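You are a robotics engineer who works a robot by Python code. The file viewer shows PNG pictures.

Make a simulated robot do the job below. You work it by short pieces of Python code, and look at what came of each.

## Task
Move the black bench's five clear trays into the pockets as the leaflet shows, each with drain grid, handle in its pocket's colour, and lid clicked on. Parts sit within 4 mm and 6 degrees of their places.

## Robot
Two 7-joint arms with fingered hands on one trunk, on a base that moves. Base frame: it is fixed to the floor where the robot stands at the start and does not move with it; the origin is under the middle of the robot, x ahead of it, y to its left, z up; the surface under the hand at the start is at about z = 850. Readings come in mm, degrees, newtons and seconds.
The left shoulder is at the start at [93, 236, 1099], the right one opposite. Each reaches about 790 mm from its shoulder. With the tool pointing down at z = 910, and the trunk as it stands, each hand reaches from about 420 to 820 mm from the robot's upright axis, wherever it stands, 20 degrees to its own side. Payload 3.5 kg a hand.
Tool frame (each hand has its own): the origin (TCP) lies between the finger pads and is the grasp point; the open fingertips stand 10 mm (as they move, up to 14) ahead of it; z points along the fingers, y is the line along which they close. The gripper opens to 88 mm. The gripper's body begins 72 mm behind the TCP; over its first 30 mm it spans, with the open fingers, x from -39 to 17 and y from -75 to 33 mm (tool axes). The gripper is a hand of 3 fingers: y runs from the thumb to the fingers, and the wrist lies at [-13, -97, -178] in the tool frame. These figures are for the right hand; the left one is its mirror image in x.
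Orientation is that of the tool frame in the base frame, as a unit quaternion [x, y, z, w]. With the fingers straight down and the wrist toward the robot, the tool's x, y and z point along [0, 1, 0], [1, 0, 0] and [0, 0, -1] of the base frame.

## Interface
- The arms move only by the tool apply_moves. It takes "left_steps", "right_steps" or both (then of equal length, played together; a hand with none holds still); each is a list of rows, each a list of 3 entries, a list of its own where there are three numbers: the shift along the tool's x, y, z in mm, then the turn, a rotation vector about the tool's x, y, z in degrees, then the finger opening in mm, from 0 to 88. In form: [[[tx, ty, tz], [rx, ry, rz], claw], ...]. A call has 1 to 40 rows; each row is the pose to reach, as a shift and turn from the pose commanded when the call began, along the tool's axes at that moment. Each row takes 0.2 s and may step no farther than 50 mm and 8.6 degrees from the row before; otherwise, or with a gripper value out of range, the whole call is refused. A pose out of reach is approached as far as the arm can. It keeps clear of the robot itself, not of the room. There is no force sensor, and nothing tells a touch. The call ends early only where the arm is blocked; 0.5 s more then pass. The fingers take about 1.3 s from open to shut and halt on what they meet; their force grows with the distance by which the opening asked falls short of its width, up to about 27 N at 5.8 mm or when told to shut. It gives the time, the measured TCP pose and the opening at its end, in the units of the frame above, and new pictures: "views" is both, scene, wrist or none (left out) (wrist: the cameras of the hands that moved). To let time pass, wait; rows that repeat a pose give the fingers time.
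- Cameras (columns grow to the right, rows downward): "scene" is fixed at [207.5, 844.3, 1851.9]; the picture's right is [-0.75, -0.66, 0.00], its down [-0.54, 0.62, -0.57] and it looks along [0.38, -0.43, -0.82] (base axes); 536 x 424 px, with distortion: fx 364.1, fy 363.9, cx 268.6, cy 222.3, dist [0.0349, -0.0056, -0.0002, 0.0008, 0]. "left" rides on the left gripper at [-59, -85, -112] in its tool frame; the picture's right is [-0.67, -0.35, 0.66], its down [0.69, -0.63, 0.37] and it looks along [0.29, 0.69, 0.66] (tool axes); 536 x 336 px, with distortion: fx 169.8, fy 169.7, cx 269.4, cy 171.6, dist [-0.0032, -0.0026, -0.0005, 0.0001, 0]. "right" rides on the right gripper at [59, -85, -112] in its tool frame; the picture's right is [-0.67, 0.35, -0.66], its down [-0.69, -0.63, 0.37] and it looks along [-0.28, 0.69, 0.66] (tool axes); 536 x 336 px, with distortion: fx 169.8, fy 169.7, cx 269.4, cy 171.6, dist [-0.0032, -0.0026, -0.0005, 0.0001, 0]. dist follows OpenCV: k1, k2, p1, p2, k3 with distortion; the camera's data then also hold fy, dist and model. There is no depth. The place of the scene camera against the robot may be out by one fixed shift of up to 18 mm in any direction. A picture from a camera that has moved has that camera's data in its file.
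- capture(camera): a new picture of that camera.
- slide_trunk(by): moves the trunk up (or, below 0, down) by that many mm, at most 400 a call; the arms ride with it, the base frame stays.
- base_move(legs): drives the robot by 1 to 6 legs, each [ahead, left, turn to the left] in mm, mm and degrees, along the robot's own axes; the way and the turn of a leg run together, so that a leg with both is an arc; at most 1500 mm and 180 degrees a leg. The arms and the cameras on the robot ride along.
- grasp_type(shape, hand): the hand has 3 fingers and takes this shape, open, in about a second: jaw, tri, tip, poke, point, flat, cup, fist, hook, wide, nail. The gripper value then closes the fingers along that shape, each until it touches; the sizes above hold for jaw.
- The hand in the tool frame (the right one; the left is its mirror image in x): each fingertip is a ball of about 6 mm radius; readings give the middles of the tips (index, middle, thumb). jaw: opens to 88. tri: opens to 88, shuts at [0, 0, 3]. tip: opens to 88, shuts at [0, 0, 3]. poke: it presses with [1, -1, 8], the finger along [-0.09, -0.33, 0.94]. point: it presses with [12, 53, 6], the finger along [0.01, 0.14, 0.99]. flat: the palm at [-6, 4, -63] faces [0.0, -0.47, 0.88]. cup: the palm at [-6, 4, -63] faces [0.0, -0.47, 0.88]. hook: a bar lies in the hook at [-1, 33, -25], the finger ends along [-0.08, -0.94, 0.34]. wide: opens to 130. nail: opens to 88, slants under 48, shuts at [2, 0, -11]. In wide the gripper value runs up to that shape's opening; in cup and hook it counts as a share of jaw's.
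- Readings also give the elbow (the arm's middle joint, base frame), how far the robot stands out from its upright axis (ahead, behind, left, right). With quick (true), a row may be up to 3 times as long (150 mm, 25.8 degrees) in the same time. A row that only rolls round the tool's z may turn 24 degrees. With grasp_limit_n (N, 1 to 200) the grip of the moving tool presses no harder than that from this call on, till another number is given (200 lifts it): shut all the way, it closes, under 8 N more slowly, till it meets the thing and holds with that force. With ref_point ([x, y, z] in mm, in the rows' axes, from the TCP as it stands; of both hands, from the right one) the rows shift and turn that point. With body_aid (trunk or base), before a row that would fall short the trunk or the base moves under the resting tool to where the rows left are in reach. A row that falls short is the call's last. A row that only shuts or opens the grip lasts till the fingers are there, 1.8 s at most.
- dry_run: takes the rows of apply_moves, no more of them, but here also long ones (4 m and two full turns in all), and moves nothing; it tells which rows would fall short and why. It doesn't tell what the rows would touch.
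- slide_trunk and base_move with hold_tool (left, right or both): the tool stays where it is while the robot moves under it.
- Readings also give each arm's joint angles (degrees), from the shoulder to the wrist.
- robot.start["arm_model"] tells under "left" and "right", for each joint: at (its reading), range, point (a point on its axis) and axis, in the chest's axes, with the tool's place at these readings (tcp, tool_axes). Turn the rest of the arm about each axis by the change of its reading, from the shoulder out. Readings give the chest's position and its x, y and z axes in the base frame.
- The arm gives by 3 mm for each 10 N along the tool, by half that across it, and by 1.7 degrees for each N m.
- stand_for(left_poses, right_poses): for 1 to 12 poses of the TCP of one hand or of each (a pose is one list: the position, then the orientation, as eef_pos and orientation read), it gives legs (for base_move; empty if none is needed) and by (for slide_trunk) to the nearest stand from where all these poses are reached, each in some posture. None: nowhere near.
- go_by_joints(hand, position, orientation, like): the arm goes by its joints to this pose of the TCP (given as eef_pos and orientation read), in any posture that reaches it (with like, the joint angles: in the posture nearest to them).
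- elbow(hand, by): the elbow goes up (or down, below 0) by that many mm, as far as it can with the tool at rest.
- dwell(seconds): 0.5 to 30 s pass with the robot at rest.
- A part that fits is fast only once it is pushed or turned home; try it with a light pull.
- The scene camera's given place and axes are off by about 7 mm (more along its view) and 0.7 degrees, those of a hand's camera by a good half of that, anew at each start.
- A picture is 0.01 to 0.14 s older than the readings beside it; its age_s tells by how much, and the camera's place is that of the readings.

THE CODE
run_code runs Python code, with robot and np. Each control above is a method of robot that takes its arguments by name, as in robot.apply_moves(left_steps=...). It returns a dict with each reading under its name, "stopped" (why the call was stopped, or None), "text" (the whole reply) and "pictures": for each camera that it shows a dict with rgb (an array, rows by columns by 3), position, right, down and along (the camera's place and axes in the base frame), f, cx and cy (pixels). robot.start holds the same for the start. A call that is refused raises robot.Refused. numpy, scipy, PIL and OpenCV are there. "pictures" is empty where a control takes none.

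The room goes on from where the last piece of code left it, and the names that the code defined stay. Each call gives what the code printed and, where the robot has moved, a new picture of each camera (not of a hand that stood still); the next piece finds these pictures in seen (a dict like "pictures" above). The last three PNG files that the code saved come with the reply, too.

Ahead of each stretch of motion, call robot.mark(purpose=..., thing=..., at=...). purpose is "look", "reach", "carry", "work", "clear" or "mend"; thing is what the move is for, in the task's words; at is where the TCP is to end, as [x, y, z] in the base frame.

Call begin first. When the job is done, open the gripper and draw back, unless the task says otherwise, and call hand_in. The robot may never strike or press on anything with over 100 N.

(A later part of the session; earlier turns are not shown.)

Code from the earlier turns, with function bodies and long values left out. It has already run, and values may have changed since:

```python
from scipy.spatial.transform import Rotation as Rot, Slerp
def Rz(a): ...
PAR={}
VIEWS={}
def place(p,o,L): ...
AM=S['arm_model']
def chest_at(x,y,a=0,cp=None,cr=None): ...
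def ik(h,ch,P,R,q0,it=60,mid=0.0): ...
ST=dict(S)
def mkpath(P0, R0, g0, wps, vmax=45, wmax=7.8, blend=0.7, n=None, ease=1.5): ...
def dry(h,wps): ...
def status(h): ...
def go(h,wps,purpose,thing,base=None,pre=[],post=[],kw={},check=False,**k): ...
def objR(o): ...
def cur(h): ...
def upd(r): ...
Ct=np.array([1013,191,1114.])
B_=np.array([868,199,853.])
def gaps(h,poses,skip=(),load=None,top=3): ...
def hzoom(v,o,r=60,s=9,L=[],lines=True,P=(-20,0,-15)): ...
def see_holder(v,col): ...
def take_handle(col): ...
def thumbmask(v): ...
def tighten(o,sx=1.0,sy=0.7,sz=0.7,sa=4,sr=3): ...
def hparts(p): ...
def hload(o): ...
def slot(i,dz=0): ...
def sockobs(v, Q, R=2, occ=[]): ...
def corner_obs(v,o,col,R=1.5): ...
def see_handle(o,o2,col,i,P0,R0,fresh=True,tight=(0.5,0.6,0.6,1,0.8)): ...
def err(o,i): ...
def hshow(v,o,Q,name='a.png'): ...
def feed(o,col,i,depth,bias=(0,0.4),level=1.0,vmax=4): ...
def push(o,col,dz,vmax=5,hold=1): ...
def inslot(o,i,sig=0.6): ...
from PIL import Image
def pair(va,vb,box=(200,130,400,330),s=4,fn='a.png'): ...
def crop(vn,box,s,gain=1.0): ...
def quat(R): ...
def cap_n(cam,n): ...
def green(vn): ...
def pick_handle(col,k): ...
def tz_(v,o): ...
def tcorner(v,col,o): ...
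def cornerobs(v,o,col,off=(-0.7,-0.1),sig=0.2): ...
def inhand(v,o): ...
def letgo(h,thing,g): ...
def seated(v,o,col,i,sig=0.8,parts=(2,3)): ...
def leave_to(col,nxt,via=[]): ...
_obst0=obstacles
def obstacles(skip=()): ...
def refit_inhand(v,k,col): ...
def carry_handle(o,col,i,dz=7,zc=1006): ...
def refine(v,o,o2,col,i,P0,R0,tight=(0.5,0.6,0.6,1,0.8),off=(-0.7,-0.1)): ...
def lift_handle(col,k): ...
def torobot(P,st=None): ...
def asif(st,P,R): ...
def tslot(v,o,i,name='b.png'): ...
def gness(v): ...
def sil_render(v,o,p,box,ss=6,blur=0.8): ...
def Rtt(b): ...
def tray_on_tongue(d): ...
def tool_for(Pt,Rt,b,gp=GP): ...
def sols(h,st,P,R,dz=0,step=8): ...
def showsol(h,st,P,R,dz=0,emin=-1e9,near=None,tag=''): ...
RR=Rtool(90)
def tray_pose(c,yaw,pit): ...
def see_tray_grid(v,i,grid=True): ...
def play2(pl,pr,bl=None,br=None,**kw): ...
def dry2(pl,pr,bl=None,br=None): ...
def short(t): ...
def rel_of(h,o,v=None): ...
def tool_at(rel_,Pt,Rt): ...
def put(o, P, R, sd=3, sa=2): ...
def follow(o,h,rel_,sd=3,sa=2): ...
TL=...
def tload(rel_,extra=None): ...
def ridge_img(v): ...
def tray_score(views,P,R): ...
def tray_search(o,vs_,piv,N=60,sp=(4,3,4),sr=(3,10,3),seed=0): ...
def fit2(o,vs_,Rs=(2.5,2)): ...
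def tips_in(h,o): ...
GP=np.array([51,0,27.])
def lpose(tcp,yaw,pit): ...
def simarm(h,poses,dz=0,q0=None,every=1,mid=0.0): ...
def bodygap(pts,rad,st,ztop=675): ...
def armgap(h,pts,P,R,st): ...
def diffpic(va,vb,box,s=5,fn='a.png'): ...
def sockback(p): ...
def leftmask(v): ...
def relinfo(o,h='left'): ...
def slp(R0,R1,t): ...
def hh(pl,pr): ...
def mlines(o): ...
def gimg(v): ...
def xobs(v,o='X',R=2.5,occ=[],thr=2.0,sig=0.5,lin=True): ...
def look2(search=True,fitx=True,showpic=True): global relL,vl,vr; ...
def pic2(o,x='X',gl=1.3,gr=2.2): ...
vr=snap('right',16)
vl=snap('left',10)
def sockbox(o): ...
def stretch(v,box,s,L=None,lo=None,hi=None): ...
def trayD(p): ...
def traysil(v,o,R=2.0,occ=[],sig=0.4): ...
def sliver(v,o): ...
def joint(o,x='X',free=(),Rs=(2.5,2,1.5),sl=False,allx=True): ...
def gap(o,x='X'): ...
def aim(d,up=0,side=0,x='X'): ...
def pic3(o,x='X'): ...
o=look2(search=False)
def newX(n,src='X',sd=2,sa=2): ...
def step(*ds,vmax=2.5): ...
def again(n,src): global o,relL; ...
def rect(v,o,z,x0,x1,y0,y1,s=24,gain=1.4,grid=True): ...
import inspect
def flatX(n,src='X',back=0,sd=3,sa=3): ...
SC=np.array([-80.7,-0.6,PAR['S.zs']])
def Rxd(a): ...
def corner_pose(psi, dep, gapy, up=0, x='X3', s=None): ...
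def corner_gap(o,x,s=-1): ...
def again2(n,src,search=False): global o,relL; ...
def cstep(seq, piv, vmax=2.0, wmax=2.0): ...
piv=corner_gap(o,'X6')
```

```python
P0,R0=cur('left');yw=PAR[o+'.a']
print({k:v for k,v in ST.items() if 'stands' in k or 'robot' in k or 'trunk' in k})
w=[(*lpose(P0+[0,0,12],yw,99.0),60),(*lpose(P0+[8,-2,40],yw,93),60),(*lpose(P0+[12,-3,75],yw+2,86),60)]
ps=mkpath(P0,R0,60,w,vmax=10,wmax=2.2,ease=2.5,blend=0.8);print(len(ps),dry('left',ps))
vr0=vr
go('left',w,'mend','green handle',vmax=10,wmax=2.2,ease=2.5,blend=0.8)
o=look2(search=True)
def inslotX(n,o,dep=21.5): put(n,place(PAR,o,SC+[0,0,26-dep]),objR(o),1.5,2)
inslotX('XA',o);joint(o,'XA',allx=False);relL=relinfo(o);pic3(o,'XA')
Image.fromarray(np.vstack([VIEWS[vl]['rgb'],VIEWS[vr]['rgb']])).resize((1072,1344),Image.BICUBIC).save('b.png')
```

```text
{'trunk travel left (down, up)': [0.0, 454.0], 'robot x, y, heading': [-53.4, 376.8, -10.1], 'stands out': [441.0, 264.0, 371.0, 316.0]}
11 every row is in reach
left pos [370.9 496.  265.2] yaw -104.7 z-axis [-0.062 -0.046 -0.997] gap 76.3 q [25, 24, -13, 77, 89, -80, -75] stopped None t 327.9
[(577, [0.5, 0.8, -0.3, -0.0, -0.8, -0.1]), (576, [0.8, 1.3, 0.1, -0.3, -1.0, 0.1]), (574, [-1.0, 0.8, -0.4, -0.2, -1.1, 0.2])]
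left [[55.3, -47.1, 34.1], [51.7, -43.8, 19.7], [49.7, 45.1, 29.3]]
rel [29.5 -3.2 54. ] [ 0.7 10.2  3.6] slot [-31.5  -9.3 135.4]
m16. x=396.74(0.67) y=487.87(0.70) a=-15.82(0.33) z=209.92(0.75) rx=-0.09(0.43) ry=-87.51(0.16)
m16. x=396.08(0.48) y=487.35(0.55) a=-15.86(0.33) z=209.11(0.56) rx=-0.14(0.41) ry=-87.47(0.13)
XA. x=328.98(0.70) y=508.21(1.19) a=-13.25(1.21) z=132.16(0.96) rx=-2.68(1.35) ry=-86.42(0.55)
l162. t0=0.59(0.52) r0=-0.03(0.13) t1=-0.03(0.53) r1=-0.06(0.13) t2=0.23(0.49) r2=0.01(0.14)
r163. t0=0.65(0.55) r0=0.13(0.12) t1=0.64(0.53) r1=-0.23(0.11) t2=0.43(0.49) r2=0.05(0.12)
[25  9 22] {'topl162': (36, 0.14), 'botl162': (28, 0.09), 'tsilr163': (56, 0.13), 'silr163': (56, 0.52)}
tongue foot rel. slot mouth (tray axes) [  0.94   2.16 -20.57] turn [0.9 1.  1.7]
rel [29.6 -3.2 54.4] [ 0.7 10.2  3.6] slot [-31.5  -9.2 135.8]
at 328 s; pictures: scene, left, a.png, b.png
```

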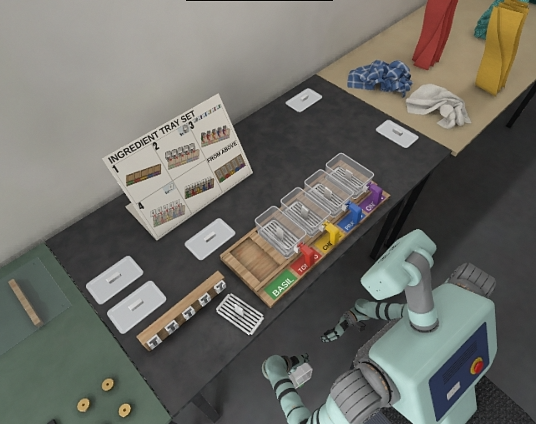

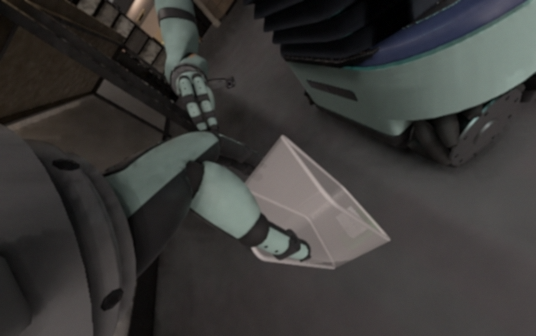

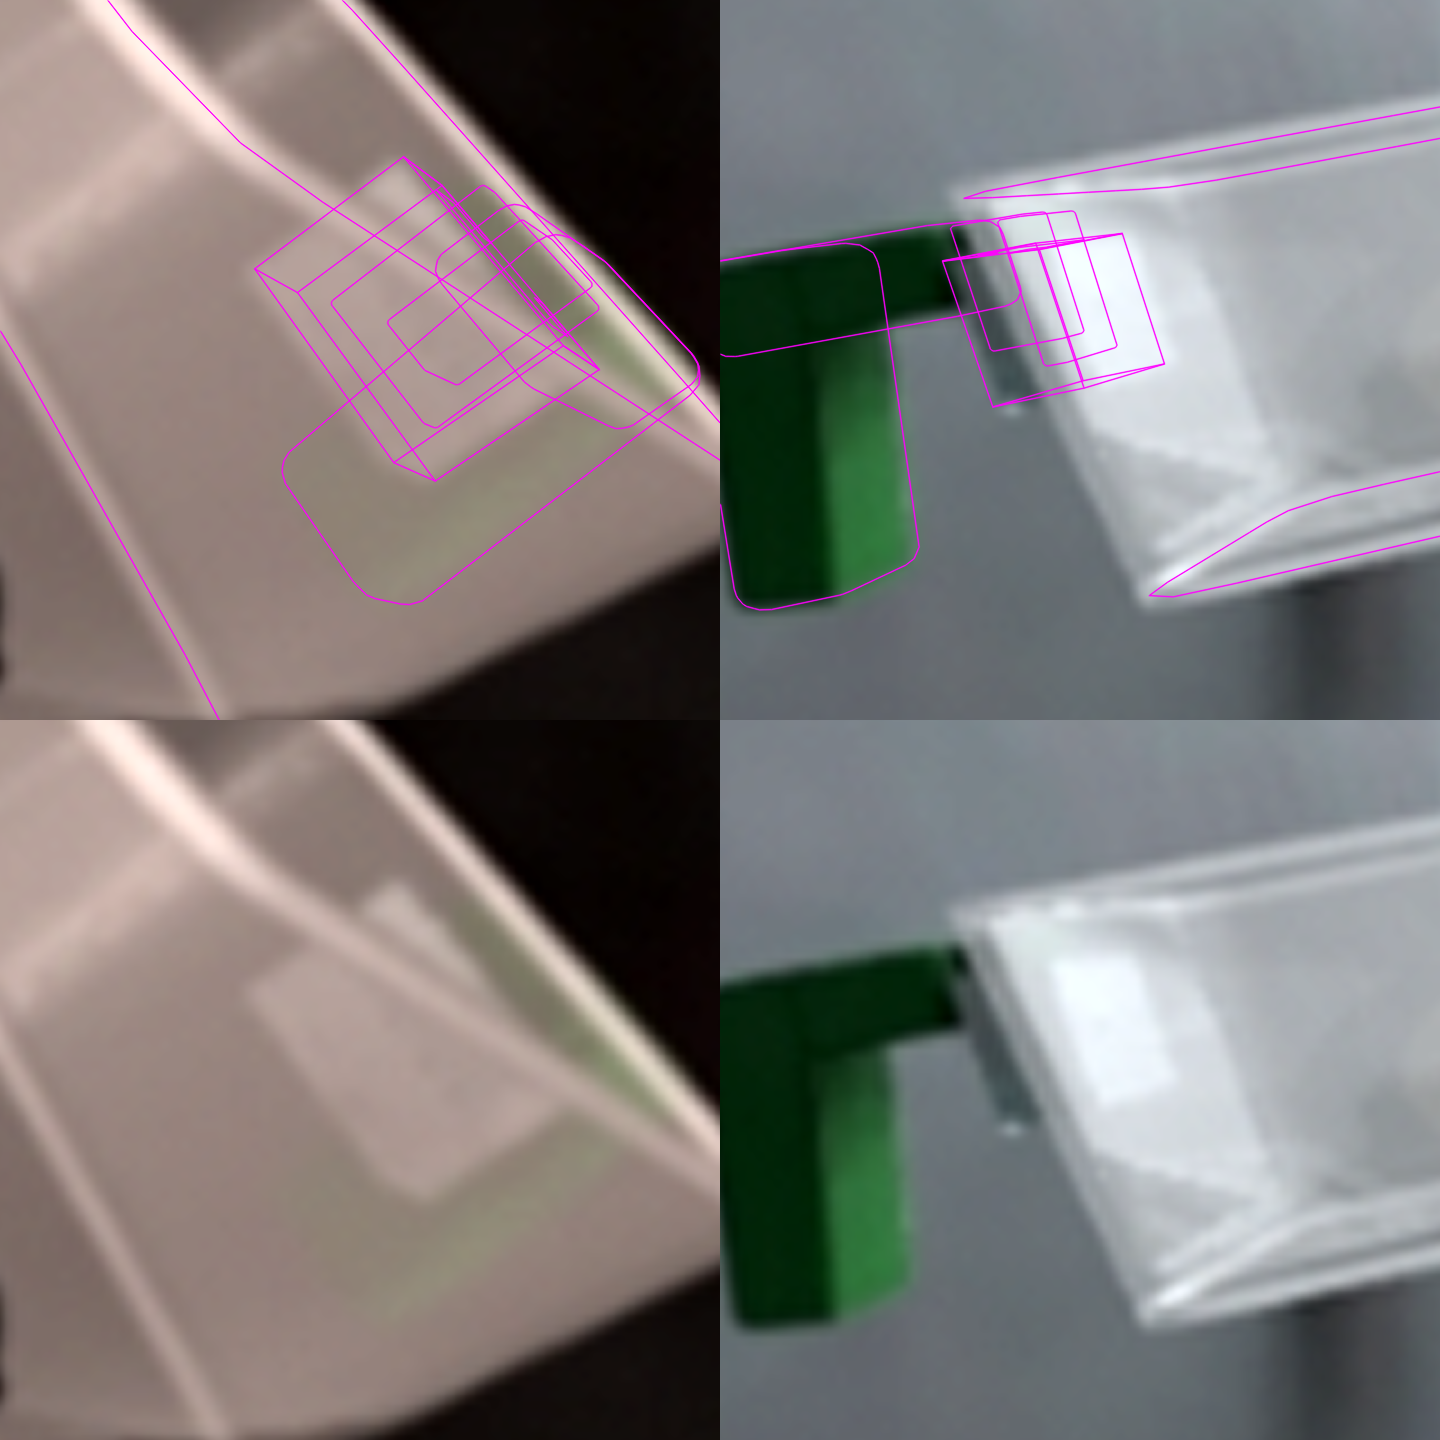

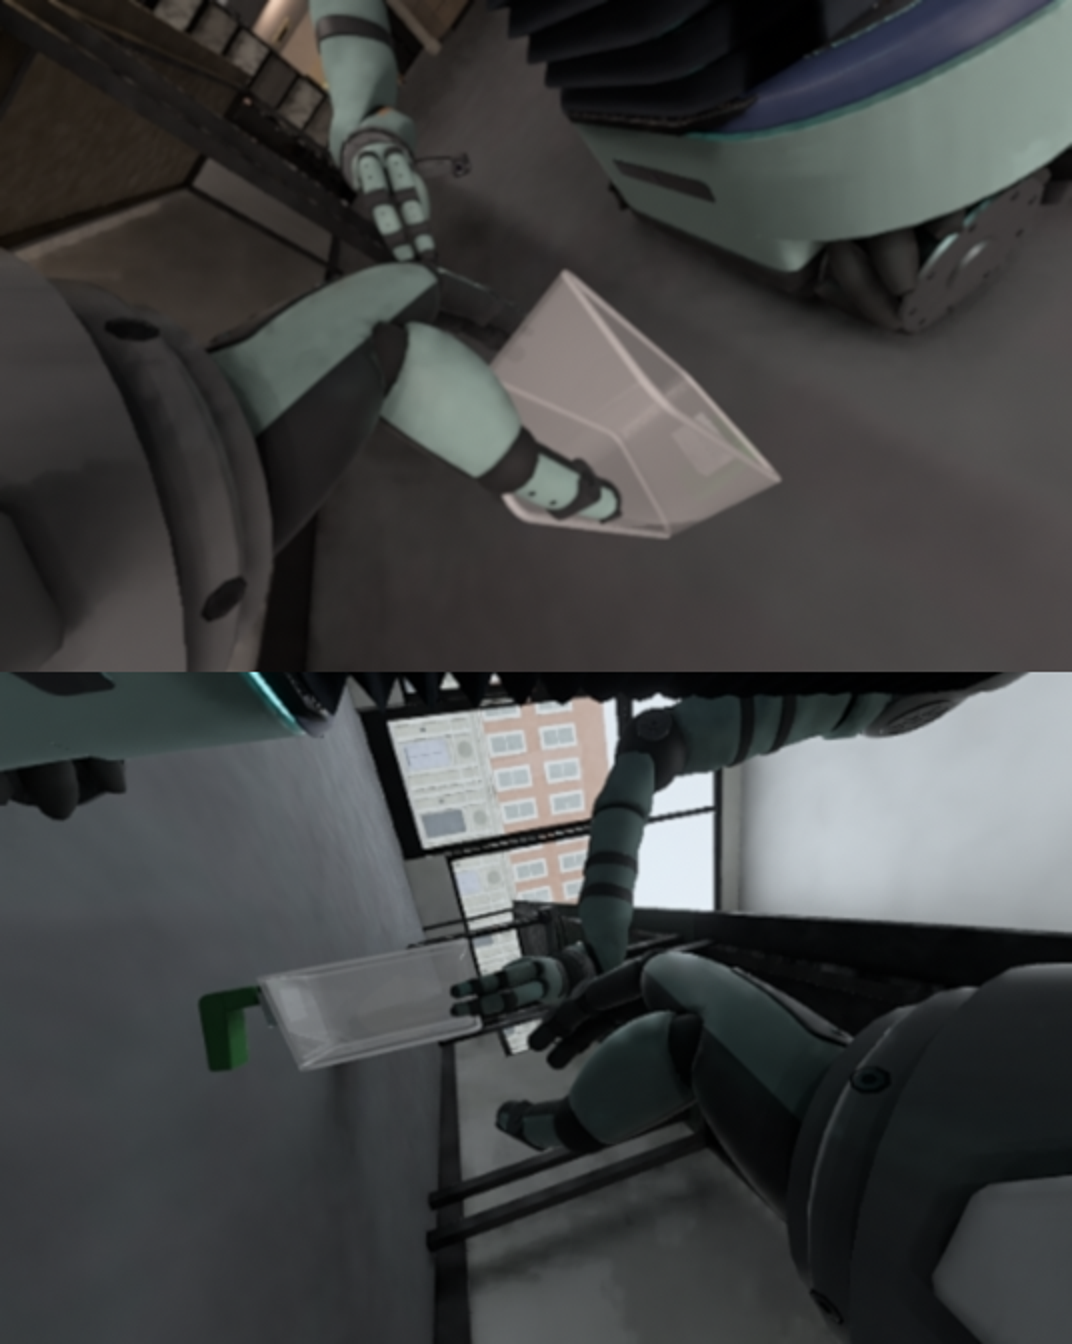

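```python
for n,c in VIEWS.items():
    if n[0] in 'lr' and int(n[1:])>=124 and 'tool' in c:
        P,R=c['tool'];print(n,P.round().astype(int).tolist(),'y',R[:,1].round(2).tolist(),'z',R[:,2].round(2).tolist())
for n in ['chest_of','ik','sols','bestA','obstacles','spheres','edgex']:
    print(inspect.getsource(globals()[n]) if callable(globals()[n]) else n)
print(RR,GP)
print({k:v for k,v in ST.items() if 'chest' in k or 'elbow' in k})
```

```text
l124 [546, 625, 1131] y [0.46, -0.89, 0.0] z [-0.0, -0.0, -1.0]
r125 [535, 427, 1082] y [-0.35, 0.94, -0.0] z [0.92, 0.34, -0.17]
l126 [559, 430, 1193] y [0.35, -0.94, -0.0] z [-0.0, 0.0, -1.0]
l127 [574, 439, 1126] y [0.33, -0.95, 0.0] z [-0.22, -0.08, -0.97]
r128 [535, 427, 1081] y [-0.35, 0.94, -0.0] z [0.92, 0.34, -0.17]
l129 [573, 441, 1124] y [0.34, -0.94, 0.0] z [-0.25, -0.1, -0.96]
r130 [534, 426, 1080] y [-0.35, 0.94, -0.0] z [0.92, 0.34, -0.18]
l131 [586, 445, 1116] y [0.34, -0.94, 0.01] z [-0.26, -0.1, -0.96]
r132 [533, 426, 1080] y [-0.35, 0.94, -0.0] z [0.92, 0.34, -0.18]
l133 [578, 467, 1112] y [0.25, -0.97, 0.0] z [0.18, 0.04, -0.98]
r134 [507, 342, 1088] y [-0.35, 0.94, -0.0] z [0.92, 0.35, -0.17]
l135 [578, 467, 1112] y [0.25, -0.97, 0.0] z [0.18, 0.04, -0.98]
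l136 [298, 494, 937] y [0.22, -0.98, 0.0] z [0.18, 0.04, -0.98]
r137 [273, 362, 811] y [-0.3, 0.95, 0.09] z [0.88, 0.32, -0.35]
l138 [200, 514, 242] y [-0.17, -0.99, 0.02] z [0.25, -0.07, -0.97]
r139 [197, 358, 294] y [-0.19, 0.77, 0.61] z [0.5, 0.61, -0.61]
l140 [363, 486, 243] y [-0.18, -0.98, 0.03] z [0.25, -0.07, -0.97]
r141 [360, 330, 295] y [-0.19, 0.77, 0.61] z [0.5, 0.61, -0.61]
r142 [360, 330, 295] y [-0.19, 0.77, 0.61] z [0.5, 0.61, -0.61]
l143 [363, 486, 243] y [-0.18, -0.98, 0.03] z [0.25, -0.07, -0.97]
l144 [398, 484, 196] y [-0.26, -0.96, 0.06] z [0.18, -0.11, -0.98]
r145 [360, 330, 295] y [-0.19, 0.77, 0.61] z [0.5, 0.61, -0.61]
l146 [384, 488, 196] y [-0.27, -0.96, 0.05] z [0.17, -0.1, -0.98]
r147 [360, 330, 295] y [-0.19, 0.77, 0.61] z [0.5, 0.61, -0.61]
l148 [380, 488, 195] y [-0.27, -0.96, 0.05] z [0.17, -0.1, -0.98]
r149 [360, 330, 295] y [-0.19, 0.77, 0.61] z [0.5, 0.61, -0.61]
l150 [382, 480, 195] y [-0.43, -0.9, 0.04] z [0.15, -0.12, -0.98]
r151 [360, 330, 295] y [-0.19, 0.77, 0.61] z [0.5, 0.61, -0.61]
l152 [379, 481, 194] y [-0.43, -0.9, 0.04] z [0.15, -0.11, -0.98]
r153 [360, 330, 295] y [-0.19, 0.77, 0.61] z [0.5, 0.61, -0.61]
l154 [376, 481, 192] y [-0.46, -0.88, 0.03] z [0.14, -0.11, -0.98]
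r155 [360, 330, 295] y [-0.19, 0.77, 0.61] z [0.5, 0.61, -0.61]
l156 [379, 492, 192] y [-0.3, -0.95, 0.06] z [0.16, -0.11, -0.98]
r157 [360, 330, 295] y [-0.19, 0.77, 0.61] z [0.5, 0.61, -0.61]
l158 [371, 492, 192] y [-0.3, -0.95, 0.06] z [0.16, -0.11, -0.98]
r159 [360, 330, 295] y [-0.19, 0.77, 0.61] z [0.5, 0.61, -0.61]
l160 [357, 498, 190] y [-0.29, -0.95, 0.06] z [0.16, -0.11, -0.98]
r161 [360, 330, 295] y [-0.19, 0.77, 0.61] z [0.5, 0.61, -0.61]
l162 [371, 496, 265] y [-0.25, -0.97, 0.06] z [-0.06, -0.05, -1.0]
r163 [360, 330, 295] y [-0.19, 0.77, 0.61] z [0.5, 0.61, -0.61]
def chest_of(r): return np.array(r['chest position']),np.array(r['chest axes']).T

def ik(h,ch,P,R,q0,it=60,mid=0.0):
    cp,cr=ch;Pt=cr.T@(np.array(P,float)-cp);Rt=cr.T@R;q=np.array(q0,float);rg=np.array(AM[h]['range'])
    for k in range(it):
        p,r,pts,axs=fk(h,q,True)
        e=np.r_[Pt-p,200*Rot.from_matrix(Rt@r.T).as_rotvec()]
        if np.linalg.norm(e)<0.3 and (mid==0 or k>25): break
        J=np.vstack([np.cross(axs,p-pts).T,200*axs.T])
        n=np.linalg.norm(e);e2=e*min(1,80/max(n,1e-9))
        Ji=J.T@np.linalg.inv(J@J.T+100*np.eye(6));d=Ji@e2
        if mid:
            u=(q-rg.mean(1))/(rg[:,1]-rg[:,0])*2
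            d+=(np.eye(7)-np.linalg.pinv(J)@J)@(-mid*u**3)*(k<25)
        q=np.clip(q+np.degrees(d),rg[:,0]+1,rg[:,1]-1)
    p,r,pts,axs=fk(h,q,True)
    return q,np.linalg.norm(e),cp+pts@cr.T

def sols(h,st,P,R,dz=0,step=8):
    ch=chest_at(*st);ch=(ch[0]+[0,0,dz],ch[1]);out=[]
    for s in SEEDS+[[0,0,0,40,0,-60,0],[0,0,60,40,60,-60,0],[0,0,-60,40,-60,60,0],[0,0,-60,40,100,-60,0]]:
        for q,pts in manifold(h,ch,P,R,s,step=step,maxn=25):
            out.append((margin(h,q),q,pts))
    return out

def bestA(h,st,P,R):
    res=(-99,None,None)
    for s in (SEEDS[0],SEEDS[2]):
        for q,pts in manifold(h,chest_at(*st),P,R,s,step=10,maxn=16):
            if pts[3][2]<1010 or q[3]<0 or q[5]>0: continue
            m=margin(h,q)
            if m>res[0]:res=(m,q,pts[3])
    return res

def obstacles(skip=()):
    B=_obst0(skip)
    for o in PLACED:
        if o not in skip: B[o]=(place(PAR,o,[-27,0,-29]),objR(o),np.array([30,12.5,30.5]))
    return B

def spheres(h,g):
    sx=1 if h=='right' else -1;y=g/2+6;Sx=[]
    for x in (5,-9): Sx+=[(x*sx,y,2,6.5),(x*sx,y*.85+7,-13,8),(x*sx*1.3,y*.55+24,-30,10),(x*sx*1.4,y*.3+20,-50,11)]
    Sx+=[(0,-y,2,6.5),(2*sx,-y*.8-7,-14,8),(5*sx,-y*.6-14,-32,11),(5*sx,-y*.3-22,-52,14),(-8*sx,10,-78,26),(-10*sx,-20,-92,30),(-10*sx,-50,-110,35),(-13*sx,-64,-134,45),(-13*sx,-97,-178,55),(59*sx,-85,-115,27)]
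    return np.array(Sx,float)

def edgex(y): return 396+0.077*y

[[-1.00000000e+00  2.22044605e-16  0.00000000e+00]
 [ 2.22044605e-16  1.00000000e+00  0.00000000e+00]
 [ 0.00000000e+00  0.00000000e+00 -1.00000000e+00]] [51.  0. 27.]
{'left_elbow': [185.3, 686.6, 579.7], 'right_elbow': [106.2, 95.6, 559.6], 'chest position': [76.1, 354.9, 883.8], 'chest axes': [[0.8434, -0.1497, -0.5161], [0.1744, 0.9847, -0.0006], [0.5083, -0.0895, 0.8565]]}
at 328 s; pictures: none, as the robot has not moved
```

```python
print(AM['left']['range'],AM['right']['range'])
def simat(h,st,poses,q0,every=2,mid=0.0,dz=0):
    ch=chest_at(*st);ch=(ch[0]+[0,0,dz],ch[1]);q=np.array(q0,float)
    for i,(P,R,g) in enumerate(poses):
        q,e,pts=ik(h,ch,P,R,q,mid=mid)
        if i%every==0 or i==len(poses)-1: print(i,P.round().astype(int).tolist(),'e%.0f'%e,q.round().astype(int).tolist(),'elbow',pts[3].round().astype(int).tolist(),'wrist',pts[5].round().astype(int).tolist())
    return q
SB=np.array([-201,403,-10.1]);dB=np.array([SB[0]+53.4,SB[1]-376.8,0])
Pl,Rl=cur('left');Pr,Rr=cur('right')
Pl1=Pl+dB+[0,0,175];Pr1=Pr+dB+[0,0,175]
for mid in (0,0.05):
    pl=mkpath(Pl1,Rl,60,[(*lpose((310,500,600),-5,86),60),(*lpose((325,490,850),8,86),60),(*lpose((300,490,1170),18,86),60)],vmax=45)
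    simat('left',SB,pl,ST['left_joint angles'],mid=mid)
print('right')
RRt=lambda yaw,pit:Rz(yaw)@Rot.from_euler('y',-pit,degrees=True).as_matrix()@RR
pr=mkpath(Pr1,Rr,30,[((290,330,700),slp(Rr,RRt(20,70),0.6),30),((260,365,950),RRt(20,75),30),((230,385,1080),RRt(20,82),30)],vmax=45)
for mid in (0,0.05): simat('right',SB,pr,ST['right_joint angles'],mid=mid)
```

```text
[[-66.0, 170.0], [-23.0, 147.0], [-147.0, 147.0], [2.0, 144.0], [-164.0, 164.0], [-164.0, 164.0], [-172.0, 172.0]] [[-66.0, 170.0], [-23.0, 147.0], [-147.0, 147.0], [2.0, 144.0], [-164.0, 164.0], [-164.0, 164.0], [-172.0, 172.0]]
0 [229, 519, 452] e0 [35, 14, -13, 28, 92, -76, -97] elbow [76, 644, 828] wrist [276, 618, 623]
2 [270, 509, 527] e0 [31, 20, -14, 53, 93, -84, -71] elbow [61, 680, 825] wrist [310, 612, 697]
4 [308, 500, 602] e0 [33, 24, -14, 66, 96, -90, -52] elbow [76, 696, 837] wrist [341, 606, 773]
6 [315, 497, 687] e0 [33, 30, -14, 83, 100, -95, -32] elbow [80, 726, 850] wrist [340, 604, 857]
8 [320, 493, 772] e0 [36, 37, -14, 95, 105, -99, -14] elbow [99, 749, 875] wrist [336, 602, 943]
10 [324, 490, 857] e0 [43, 44, -13, 103, 111, -102, 2] elbow [127, 766, 914] wrist [332, 600, 1028]
12 [318, 490, 943] e0 [51, 51, -14, 107, 120, -105, 15] elbow [153, 781, 965] wrist [320, 600, 1113]
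14 [311, 490, 1028] e0 [63, 58, -15, 108, 130, -108, 26] elbow [174, 787, 1026] wrist [309, 600, 1198]
16 [304, 490, 1113] e0 [77, 63, -18, 103, 139, -112, 35] elbow [187, 783, 1092] wrist [297, 600, 1283]
18 [300, 490, 1170] e0 [88, 65, -22, 98, 145, -116, 40] elbow [190, 775, 1136] wrist [289, 600, 1340]
0 [229, 519, 452] e0 [35, 14, -11, 28, 90, -77, -97] elbow [76, 643, 827] wrist [276, 618, 623]
2 [270, 509, 527] e0 [31, 19, -12, 53, 92, -85, -71] elbow [60, 677, 823] wrist [310, 612, 697]
4 [308, 500, 602] e0 [33, 25, -16, 66, 96, -89, -52] elbow [78, 700, 839] wrist [341, 606, 773]
6 [315, 497, 687] e0 [34, 35, -20, 83, 102, -89, -33] elbow [88, 742, 863] wrist [340, 604, 857]
8 [320, 493, 772] e0 [39, 45, -24, 96, 108, -87, -17] elbow [111, 777, 907] wrist [336, 602, 943]
10 [324, 490, 857] e0 [47, 55, -27, 103, 114, -85, -4] elbow [136, 800, 963] wrist [332, 600, 1028]
12 [318, 490, 943] e0 [57, 64, -29, 108, 122, -85, 6] elbow [152, 815, 1025] wrist [320, 600, 1113]
14 [311, 490, 1028] e0 [70, 71, -31, 108, 132, -88, 15] elbow [160, 818, 1085] wrist [309, 600, 1198]
16 [304, 490, 1113] e0 [85, 74, -35, 104, 141, -95, 23] elbow [164, 810, 1138] wrist [297, 600, 1283]
18 [300, 490, 1170] e0 [95, 74, -38, 98, 147, -101, 29] elbow [166, 798, 1173] wrist [289, 600, 1340]
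right
0 [217, 355, 484] e1061 [169, 146, 111, 3, 163, -163, -171] elbow [-262, -92, 998] wrist [-364, -348, 918]
2 [245, 346, 565] e1055 [169, 146, 109, 3, 163, -163, -171] elbow [-263, -91, 998] wrist [-364, -348, 918]
4 [272, 336, 646] e1058 [169, 146, 107, 3, 163, -163, -171] elbow [-264, -91, 998] wrist [-365, -348, 918]
6 [287, 334, 729] e1061 [169, 146, 105, 3, 163, -163, -171] elbow [-265, -91, 998] wrist [-365, -348, 918]
8 [276, 346, 814] e1058 [169, 146, 103, 3, 163, -163, -171] elbow [-266, -90, 998] wrist [-366, -348, 918]
10 [266, 358, 899] e1063 [169, 146, 100, 3, 163, -163, -171] elbow [-267, -90, 999] wrist [-366, -347, 918]
12 [252, 370, 983] e1193 [169, 146, 75, 3, 75, -112, -171] elbow [-278, -87, 1004] wrist [-372, -346, 921]
14 [233, 383, 1066] e1063 [169, 146, 126, 3, 124, -150, -171] elbow [-255, -95, 998] wrist [-360, -350, 918]
15 [230, 385, 1080] e1270 [146, 146, 85, 3, 77, -48, -171] elbow [-335, -68, 1044] wrist [-485, -309, 1000]
0 [217, 355, 484] e45 [42, 34, -79, 76, 0, 36, -19] elbow [-23, 5, 863] wrist [128, 167, 680]
2 [245, 346, 565] e0 [43, 19, -71, 44, -20, 54, -18] elbow [-6, 80, 838] wrist [171, 168, 629]
4 [272, 336, 646] e0 [44, 32, -68, 73, -22, 32, -7] elbow [-7, 15, 866] wrist [185, 167, 717]
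6 [287, 334, 729] e0 [49, 41, -69, 92, -24, 15, 3] elbow [5, -24, 906] wrist [188, 172, 801]
8 [276, 346, 814] e0 [59, 49, -74, 110, -20, -3, 12] elbow [26, -49, 959] wrist [167, 189, 881]
10 [266, 358, 899] e0 [72, 54, -79, 123, -8, -19, 13] elbow [52, -58, 1023] wrist [147, 206, 961]
12 [252, 370, 983] e0 [83, 57, -77, 133, 7, -30, 9] elbow [64, -57, 1074] wrist [126, 221, 1036]
14 [233, 383, 1066] e0 [90, 58, -69, 138, 22, -37, 7] elbow [70, -53, 1112] wrist [103, 232, 1106]
15 [230, 385, 1080] e0 [90, 58, -67, 139, 26, -39, 4] elbow [71, -52, 1114] wrist [99, 234, 1117]
at 328 s; pictures: none, as the robot has not moved
```

```python
rel0=relL
robot.mark(purpose='mend',thing='BASIL tray with green handle',at=[218,523,265])
r=upd(robot.base_move(legs=[[-155,0,0]]));print(ST['robot x, y, heading'],r['stopped']);status('left');status('right')
o=look2(search=True)
inslotX('XB',o);joint(o,'XB',allx=False);relL=relinfo(o)
Image.fromarray(np.vstack([VIEWS[vl]['rgb'],VIEWS[vr]['rgb']])).resize((1072,1344),Image.BICUBIC).save('b.png')
```

```text
[-200.1, 404.4, -10.0] None
left pos [218.  521.8 264.4] yaw -104.7 z-axis [-0.07  -0.045 -0.996] gap 76.3 q [25, 24, -13, 76, 89, -81, -74] stopped None t 329.4
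right pos [208.5 357.1 292.7] yaw 104.0 z-axis [ 0.501  0.614 -0.61 ] gap 30.1 q [33, 7, -19, 49, 133, -73, -144] stopped None t 329.4
[(550, [0.4, 1.4, 0.8, 0.1, 0.2, 0.7]), (548, [1.5, 0.6, 0.7, 0.2, 0.3, -0.1]), (546, [-2.0, 0.9, 0.4, 0.1, 0.2, 0.4])]
left [[55.4, -47.1, 33.9], [51.8, -43.9, 19.6], [49.0, 45.6, 29.2]]
rel [28.8 -3.4 54.3] [0.4 9.9 3.5] slot [-32.6  -9.  135.4]
m17. x=241.57(0.71) y=515.76(0.68) a=-15.46(0.34) z=209.51(0.77) rx=-0.27(0.42) ry=-86.89(0.16)
m17. x=241.78(0.50) y=515.33(0.54) a=-15.39(0.33) z=210.33(0.58) rx=-0.34(0.41) ry=-86.90(0.13)
XB. x=173.02(0.69) y=533.82(1.18) a=-11.36(1.17) z=130.96(0.96) rx=-3.30(1.31) ry=-85.35(0.53)
l164. t0=-0.67(0.53) r0=0.00(0.13) t1=0.24(0.54) r1=0.09(0.13) t2=0.37(0.49) r2=0.02(0.14)
r165. t0=-0.70(0.55) r0=0.02(0.12) t1=0.25(0.54) r1=0.03(0.11) t2=0.55(0.49) r2=0.01(0.12)
[22  9 22] {'topl164': (34, 0.24), 'botl164': (28, 0.14), 'tsilr165': (53, 0.18), 'silr165': (60, 0.54)}
tongue foot rel. slot mouth (tray axes) [ -2.43   0.55 -20.54] turn [2.1 1.4 2.1]
rel [28.8 -3.4 54.1] [0.4 9.9 3.5] slot [-32.7  -9.  135.2]
at 330 s; pictures: scene, right, left, b.png
```

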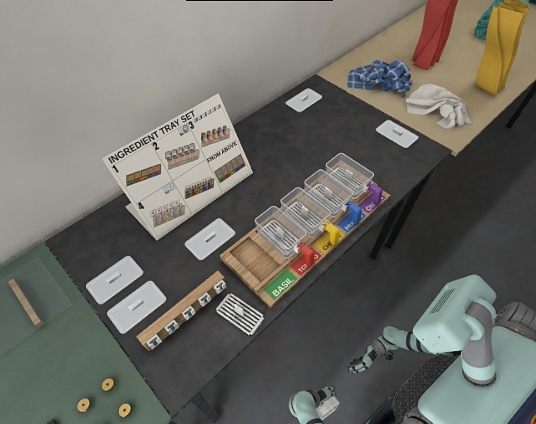

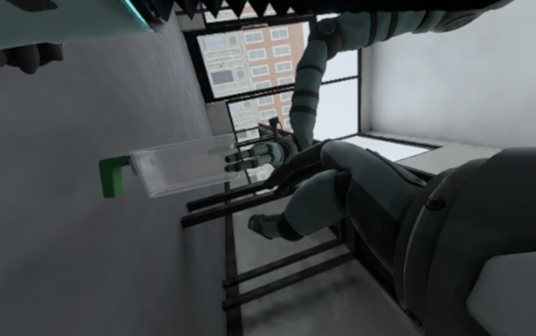

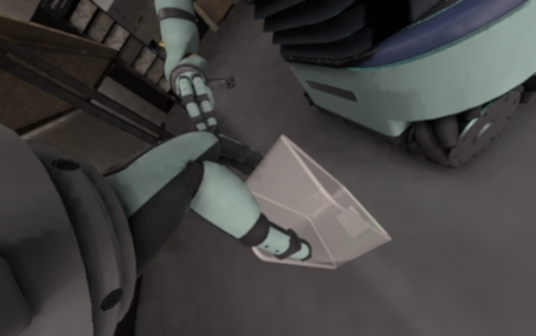

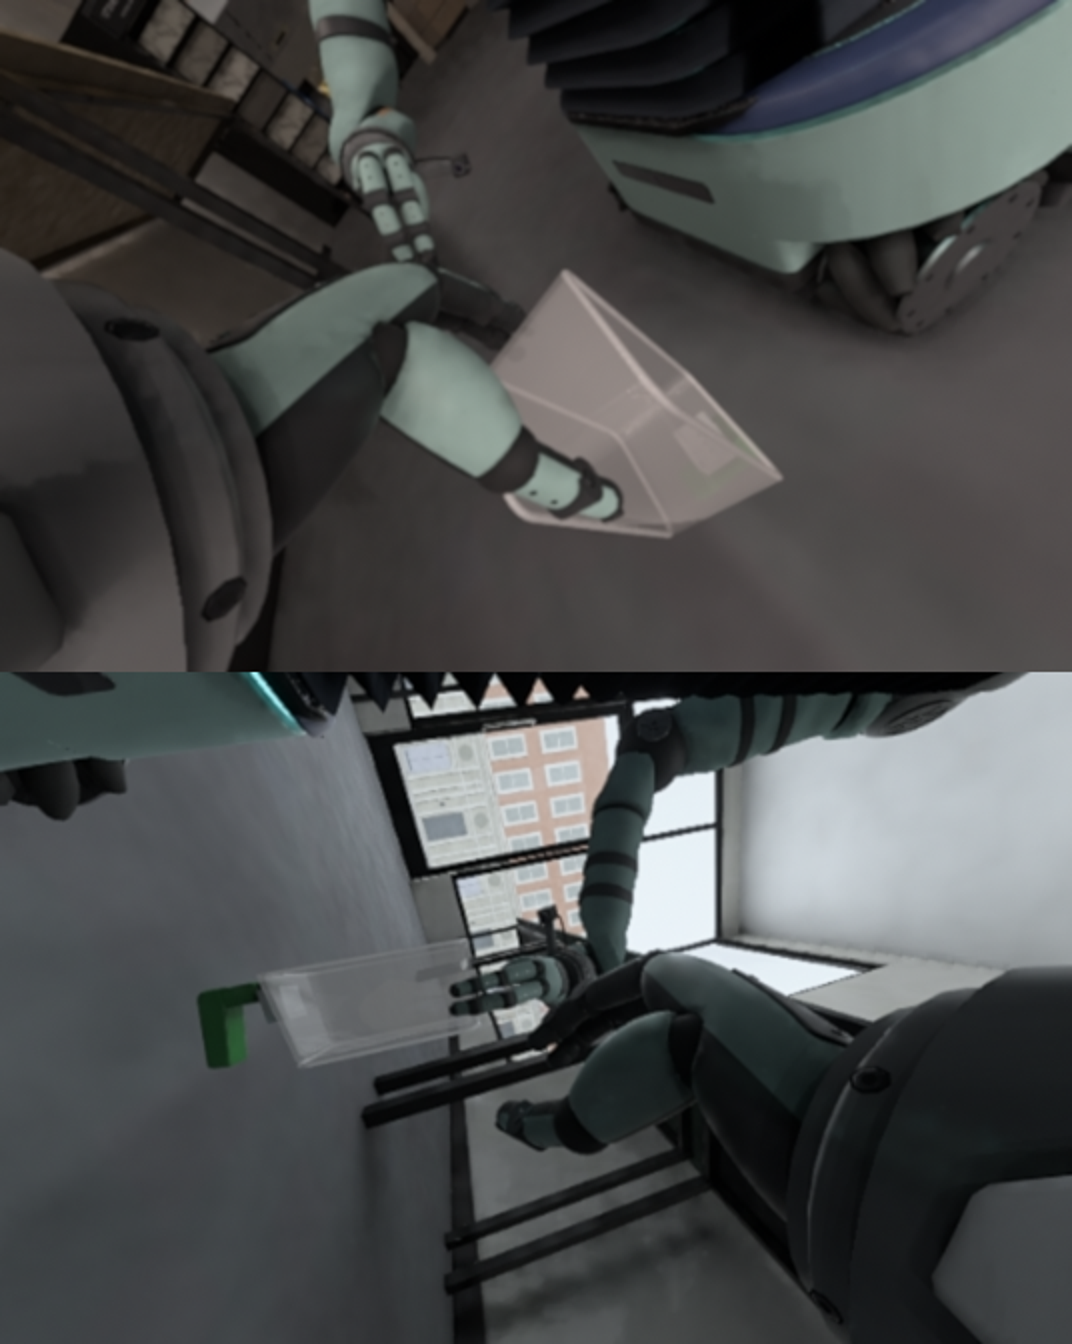

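```python
HX=np.array([[-90,0,60],[-110,0,60],[-130,0,62],[-130,0,35],[-125,0,10],[-110,0,10],[-130,12,62],[-130,-12,62],[-120,12,10],[-120,-12,10.]])
TL0=TL.copy();TL=np.vstack([TL0,HX])
Pl,Rl=cur('left');Pr,Rr=cur('right')
wl=[(*lpose((300,508,410),-12,87),60),(*lpose((345,492,600),-4,87),60),(*lpose((338,488,800),7,87),60),(*lpose((318,490,960),16,87),60)]
wr=[((285,335,440),slp(Rr,RRt(20,70),0.3),30),((325,335,630),slp(Rr,RRt(20,70),0.7),30),((300,345,835),RRt(20,70),30)]
pl=mkpath(Pl,Rl,60,wl,vmax=40,ease=4,blend=1.2);pr=mkpath(Pr,Rr,30,wr,vmax=40,ease=4,blend=1.2,n=len(pl))
print(len(pl),len(pr));print(hh(pl,pr));print(short(dry2(pl,pr)))
simarm('left',pl,every=3,mid=0.03);simarm('right',pr,every=3,mid=0.03)
print(gaps('left',pl,load=tload(relL)),gaps('right',pr));print(list(obstacles()))
```

```text
23 23
[82, 83, 84, 85, 87, 90, 92, 91, 89, 87, 87, 88, 85, 81, 76, 73, 70, 67, 64, 62, 61, 61, 61]
every row is in reach
0 [219, 522, 270] e0 [26, 26, -14, 77, 90, -80, -74] elbow [37, 718, 581] wrist [268, 620, 441]
3 [255, 516, 332] e0 [29, 34, -18, 87, 95, -82, -60] elbow [64, 747, 599] wrist [300, 615, 502]
6 [305, 506, 433] e0 [36, 45, -20, 99, 104, -84, -42] elbow [118, 780, 638] wrist [346, 608, 604]
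9 [332, 497, 544] e0 [45, 59, -21, 111, 112, -82, -23] elbow [166, 810, 698] wrist [364, 601, 715]
12 [343, 491, 656] e0 [57, 71, -21, 118, 122, -81, -8] elbow [201, 828, 773] wrist [365, 598, 827]
15 [339, 489, 771] e0 [72, 82, -20, 121, 133, -83, 7] elbow [215, 835, 849] wrist [349, 598, 942]
18 [327, 489, 884] e0 [94, 87, -24, 118, 146, -93, 24] elbow [223, 826, 912] wrist [325, 598, 1055]
21 [319, 490, 955] e0 [111, 86, -30, 112, 153, -102, 36] elbow [230, 810, 948] wrist [309, 599, 1126]
22 [318, 490, 960] e0 [112, 86, -30, 111, 154, -103, 36] elbow [230, 809, 951] wrist [308, 599, 1131]
0 [209, 356, 297] e0 [32, 3, -11, 49, 126, -78, -141] elbow [-46, 139, 561] wrist [149, 171, 352]
3 [235, 349, 346] e0 [28, 2, -6, 68, 113, -78, -129] elbow [-72, 146, 560] wrist [169, 167, 406]
6 [276, 337, 425] e0 [27, 7, -11, 87, 106, -71, -117] elbow [-74, 119, 561] wrist [202, 161, 490]
9 [300, 335, 511] e0 [30, 16, -18, 104, 96, -62, -104] elbow [-59, 77, 567] wrist [214, 165, 581]
12 [318, 335, 598] e0 [39, 25, -23, 118, 84, -56, -86] elbow [-14, 32, 586] wrist [221, 173, 672]
15 [318, 338, 687] e0 [50, 33, -26, 130, 73, -59, -63] elbow [41, 0, 618] wrist [212, 182, 761]
18 [307, 342, 776] e0 [65, 39, -26, 138, 71, -67, -42] elbow [107, -19, 673] wrist [193, 192, 849]
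21 [300, 345, 831] e0 [78, 45, -28, 141, 73, -70, -30] elbow [149, -31, 734] wrist [181, 198, 904]
22 [300, 345, 835] e0 [79, 46, -29, 141, 73, -69, -29] elbow [151, -35, 742] wrist [180, 198, 908]
Traceback (most recent call last):
  File "code195", line 9, in <module>
    print(gaps('left',pl,load=tload(relL)),gaps('right',pr));print(list(obstacles()))
          ~~~~^^^^^^^^^^^^^^^^^^^^^^^^^^^^
  File "code38", line 35, in gaps
    B=obstacles(skip);res={}
  File "code106", line 4, in obstacles
    B=_obst0(skip)
  File "code38", line 22, in obstacles
    ex=(A-B_)/np.linalg.norm(A-B_);ez=(Ct-B_);ez=ez-ex*(ez@ex);L=np.linalg.norm(ez);ez/=L
        ~^~~
ValueError: setting an array element with a sequence. The requested array has an inhomogeneous shape after 2 dimensions. The detected shape was (2, 3) + inhomogeneous part.
at 330 s; pictures: scene
```

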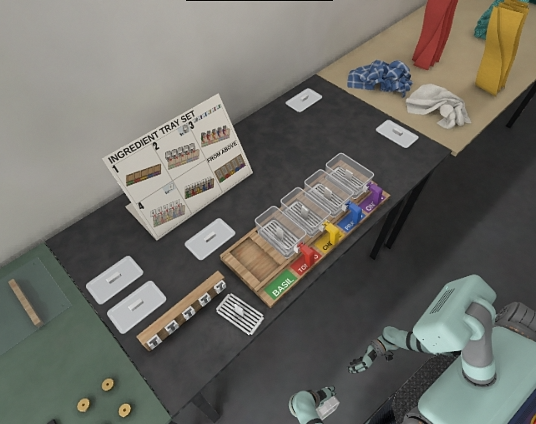

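```python
LFA=np.array([897,622,853.])
src=inspect.getsource(_obst0).replace('def obstacles','def _obst0').replace('(A-B_)','(LFA-LFB)').replace('(Ct-B_)','(LFC-LFB)').replace('(A+Ct)','(LFA+LFC)');LFB=B_.copy();LFC=Ct.copy();exec(src)
Pl,Rl=cur('left');Pr,Rr=cur('right')
wl=[(*lpose((298,508,410),-12,87),60),(*lpose((338,492,600),-4,87),60),(*lpose((335,488,790),7,87),60)]
wr=[((285,335,440),slp(Rr,RRt(20,70),0.35),30),((315,338,670),slp(Rr,RRt(20,70),0.85),30)]
pl=mkpath(Pl,Rl,60,wl,vmax=40,ease=4,blend=1.2);pr=mkpath(Pr,Rr,30,wr,vmax=40,ease=4,blend=1.2,n=len(pl))
print(len(pl),len(pr));print(hh(pl,pr));t=short(dry2(pl,pr));print(t)
g=gaps('left',pl,load=tload(relL));g2=gaps('right',pr);print(g,g2)
if 'every row' in t and g[0][1][0]>20 and g2[0][1][0]>20:
    robot.mark(purpose='mend',thing='BASIL tray with green handle',at=[335,488,790])
    play2(pl,pr);print(ST['left_elbow'],ST['right_elbow'])
    o=look2(search=True);inslotX('XC',o);joint(o,'XC',allx=False);relL=relinfo(o)
    Image.fromarray(np.vstack([VIEWS[vl]['rgb'],VIEWS[vr]['rgb']])).resize((1072,1344),Image.BICUBIC).save('b.png')
```

```text
18 18
[82, 82, 84, 85, 88, 91, 92, 92, 92, 93, 91, 87, 82, 79, 74, 71, 70, 70]
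every row is in reach
[('bench', (np.float64(21.3), 11, 16)), ('F0', (np.float64(48.7), 12, 16)), ('rack', (np.float64(68.3), 12, 16))] [('bench', (np.float64(155.3), 17, 15)), ('rack', (np.float64(203.4), 17, 15)), ('J4', (np.float64(217.1), 17, 16))]
left pos [334.8 486.9 789.9] yaw -82.5 z-axis [-0.04  -0.065 -0.997] gap 76.4 q [70, 72, -9, 122, 134, -99, 22] stopped None t 334.3
right pos [316.1 338.8 670. ] yaw 110.6 z-axis [ 0.838  0.361 -0.409] gap 30.2 q [45, 28, -24, 130, 72, -62, -70] stopped None t 334.3
[230.5, 816.3, 810.5] [19.4, 23.3, 597.5]
[(624, [-0.8, 0.6, -0.5, 0.0, -1.0, 0.2]), (623, [0.7, 0.9, -0.2, -0.1, -0.9, -0.1]), (622, [-1.0, 0.7, -0.6, -0.2, -0.9, 0.1])]
left [[55.7, -47.6, 34.2], [51.9, -44.4, 19.9], [49.0, 45.1, 29.5]]
rel [30.  -4.  53.9] [ 0.4 10.9  3.7] slot [-30.1  -9.9 136. ]
m18. x=360.49(0.70) y=491.42(0.68) a=6.36(0.32) z=732.39(0.80) rx=0.59(0.41) ry=-88.15(0.16)
m18. x=361.26(0.54) y=490.95(0.64) a=6.51(0.31) z=732.01(0.60) rx=0.48(0.39) ry=-88.19(0.15)
XC. x=291.91(0.66) y=484.60(1.28) a=7.20(1.30) z=653.81(0.75) rx=-2.26(1.18) ry=-86.94(0.65)
l166. t0=-0.85(0.54) r0=0.01(0.14) t1=0.23(0.57) r1=0.15(0.13) t2=0.51(0.52) r2=0.00(0.15)
r167. t0=0.20(0.55) r0=-0.12(0.12) t1=-0.79(0.54) r1=-0.11(0.12) t2=0.29(0.56) r2=0.03(0.14)
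[1 2 7] {'topl166': (38, 0.17), 'botl166': (31, 0.15), 'tsilr167': (10, 0.38), 'silr167': (52, 0.35)}
tongue foot rel. slot mouth (tray axes) [  0.44   0.99 -20.24] turn [-1.1  1.2  1.8]
rel [30.1 -3.9 54.1] [ 0.4 10.9  3.6] slot [-30.   -9.8 136.2]
at 334 s; pictures: scene, right, left, b.png
```

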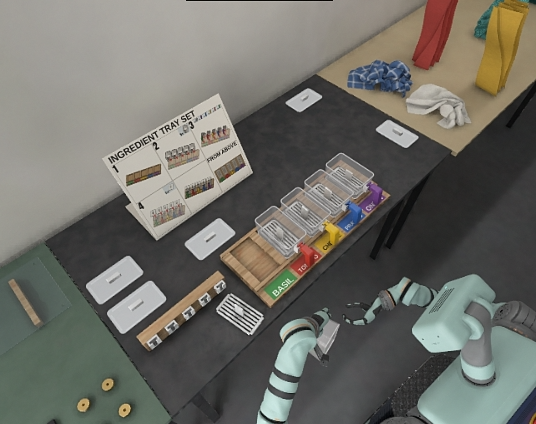

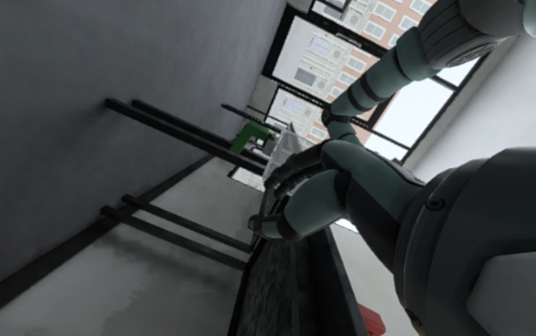

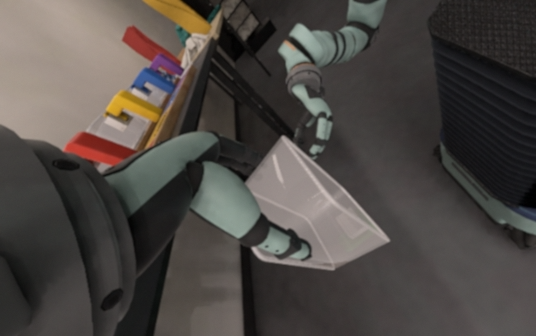

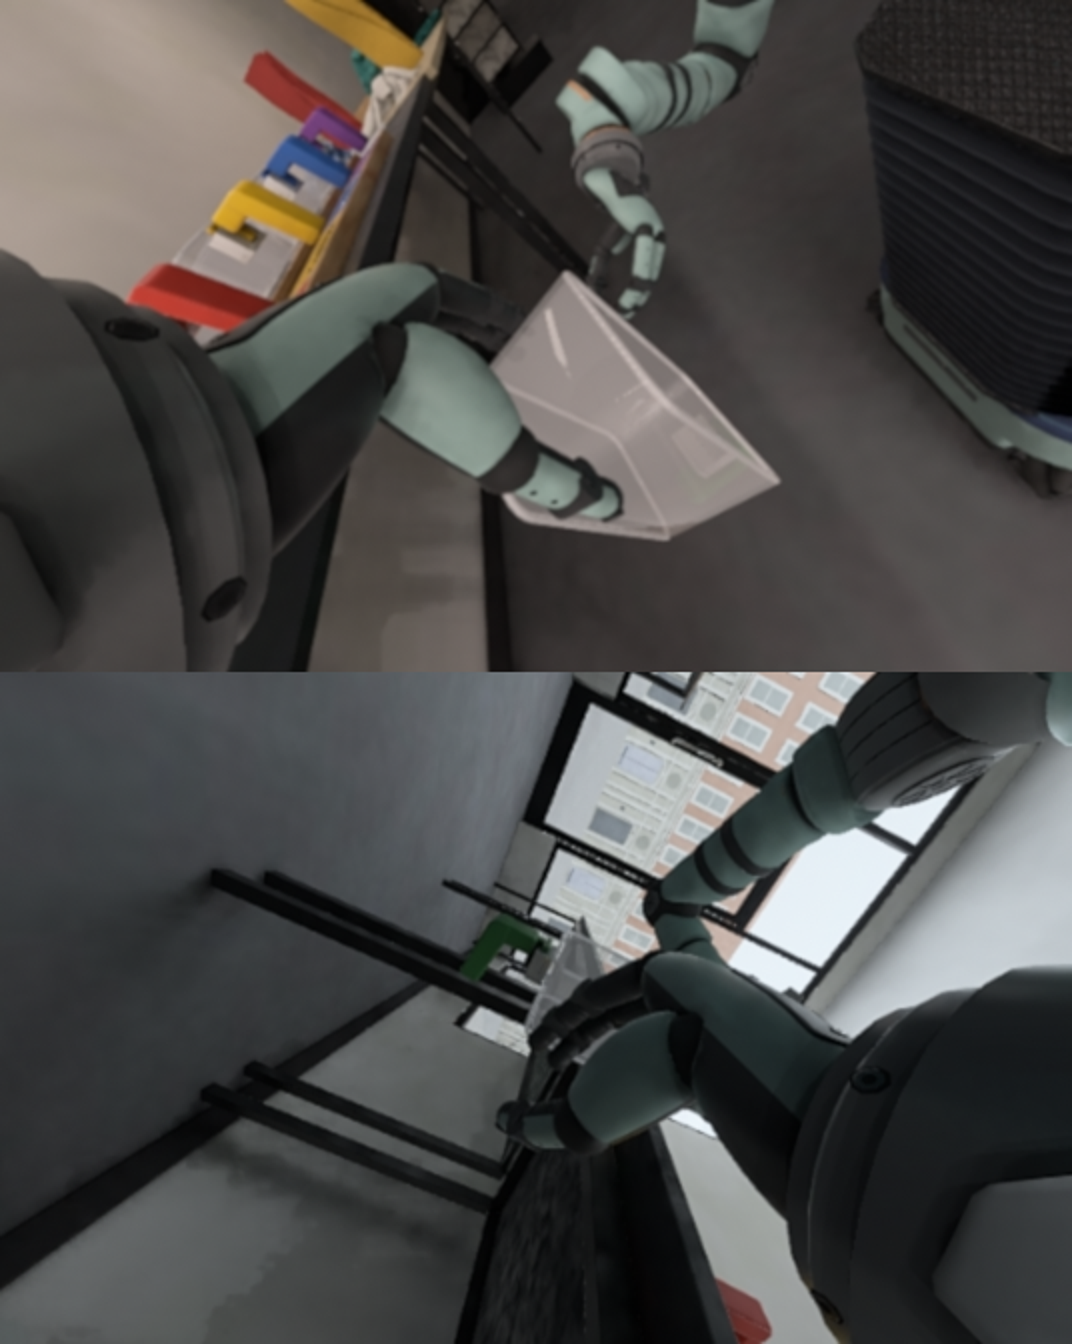

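```python
robot.mark(purpose='mend',thing='BASIL tray with green handle',at=[335,487,965])
r=upd(robot.slide_trunk(by=175));print(r['stopped']);status('left');status('right');print({k:v for k,v in ST.items() if 'chest' in k or 'elbow' in k or 'trunk' in k or 'robot' in k});print(chest_at(*ST['robot x, y, heading']))
o=look2(search=True)
Image.fromarray(np.vstack([VIEWS[vl]['rgb'],VIEWS[vr]['rgb']])).resize((1072,1344),Image.BICUBIC).save('b.png')
```

```text
None
left pos [336.2 485.9 961.2] yaw -82.5 z-axis [-0.042 -0.059 -0.997] gap 76.4 q [66, 66, -36, 103, 128, -84, -1] stopped None t 337.1
right pos [318.8 338.8 843.1] yaw 110.4 z-axis [ 0.842  0.356 -0.405] gap 30.2 q [56, 46, -60, 106, 83, -16, -86] stopped None t 337.1
{'left_elbow': [165.4, 807.5, 1059.0], 'right_elbow': [28.1, -39.3, 946.9], 'trunk travel left (down, up)': [-175.0, 279.0], 'robot x, y, heading': [-199.8, 404.4, -10.0], 'chest position': [-165.6, 398.2, 1094.6], 'chest axes': [[0.9626, -0.1707, -0.2103], [0.1745, 0.9847, -0.0005], [0.2072, -0.0362, 0.9776]]}
(array([-163.65184733,  398.63536135, 1093.9       ]), array([[ 9.63141982e-01,  1.73648178e-01,  2.05465627e-01],
       [-1.69827918e-01,  9.84807753e-01, -3.60260483e-02],
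       [-2.08600000e-01, -2.00000000e-04,  9.78000000e-01]]))
[(616, [0.3, -0.2, -0.7, -0.3, -1.2, 0.1]), (615, [-1.6, -0.1, -0.7, -0.2, -1.5, 0.4]), (615, [0.1, -0.2, -0.7, -0.2, -1.2, 0.1])]
left [[54.9, -48.0, 34.3], [52.3, -44.3, 20.2], [49.8, 45.0, 29.3]]
rel [31.7 -4.  53.5] [ 0.7 12.2  4. ] slot [-26.5 -10.7 136.9]
m19. x=361.74(0.76) y=491.78(0.70) a=5.67(0.33) z=907.28(0.78) rx=1.24(0.42) ry=-89.36(0.16)
at 338 s; pictures: scene, right, left, b.png
```

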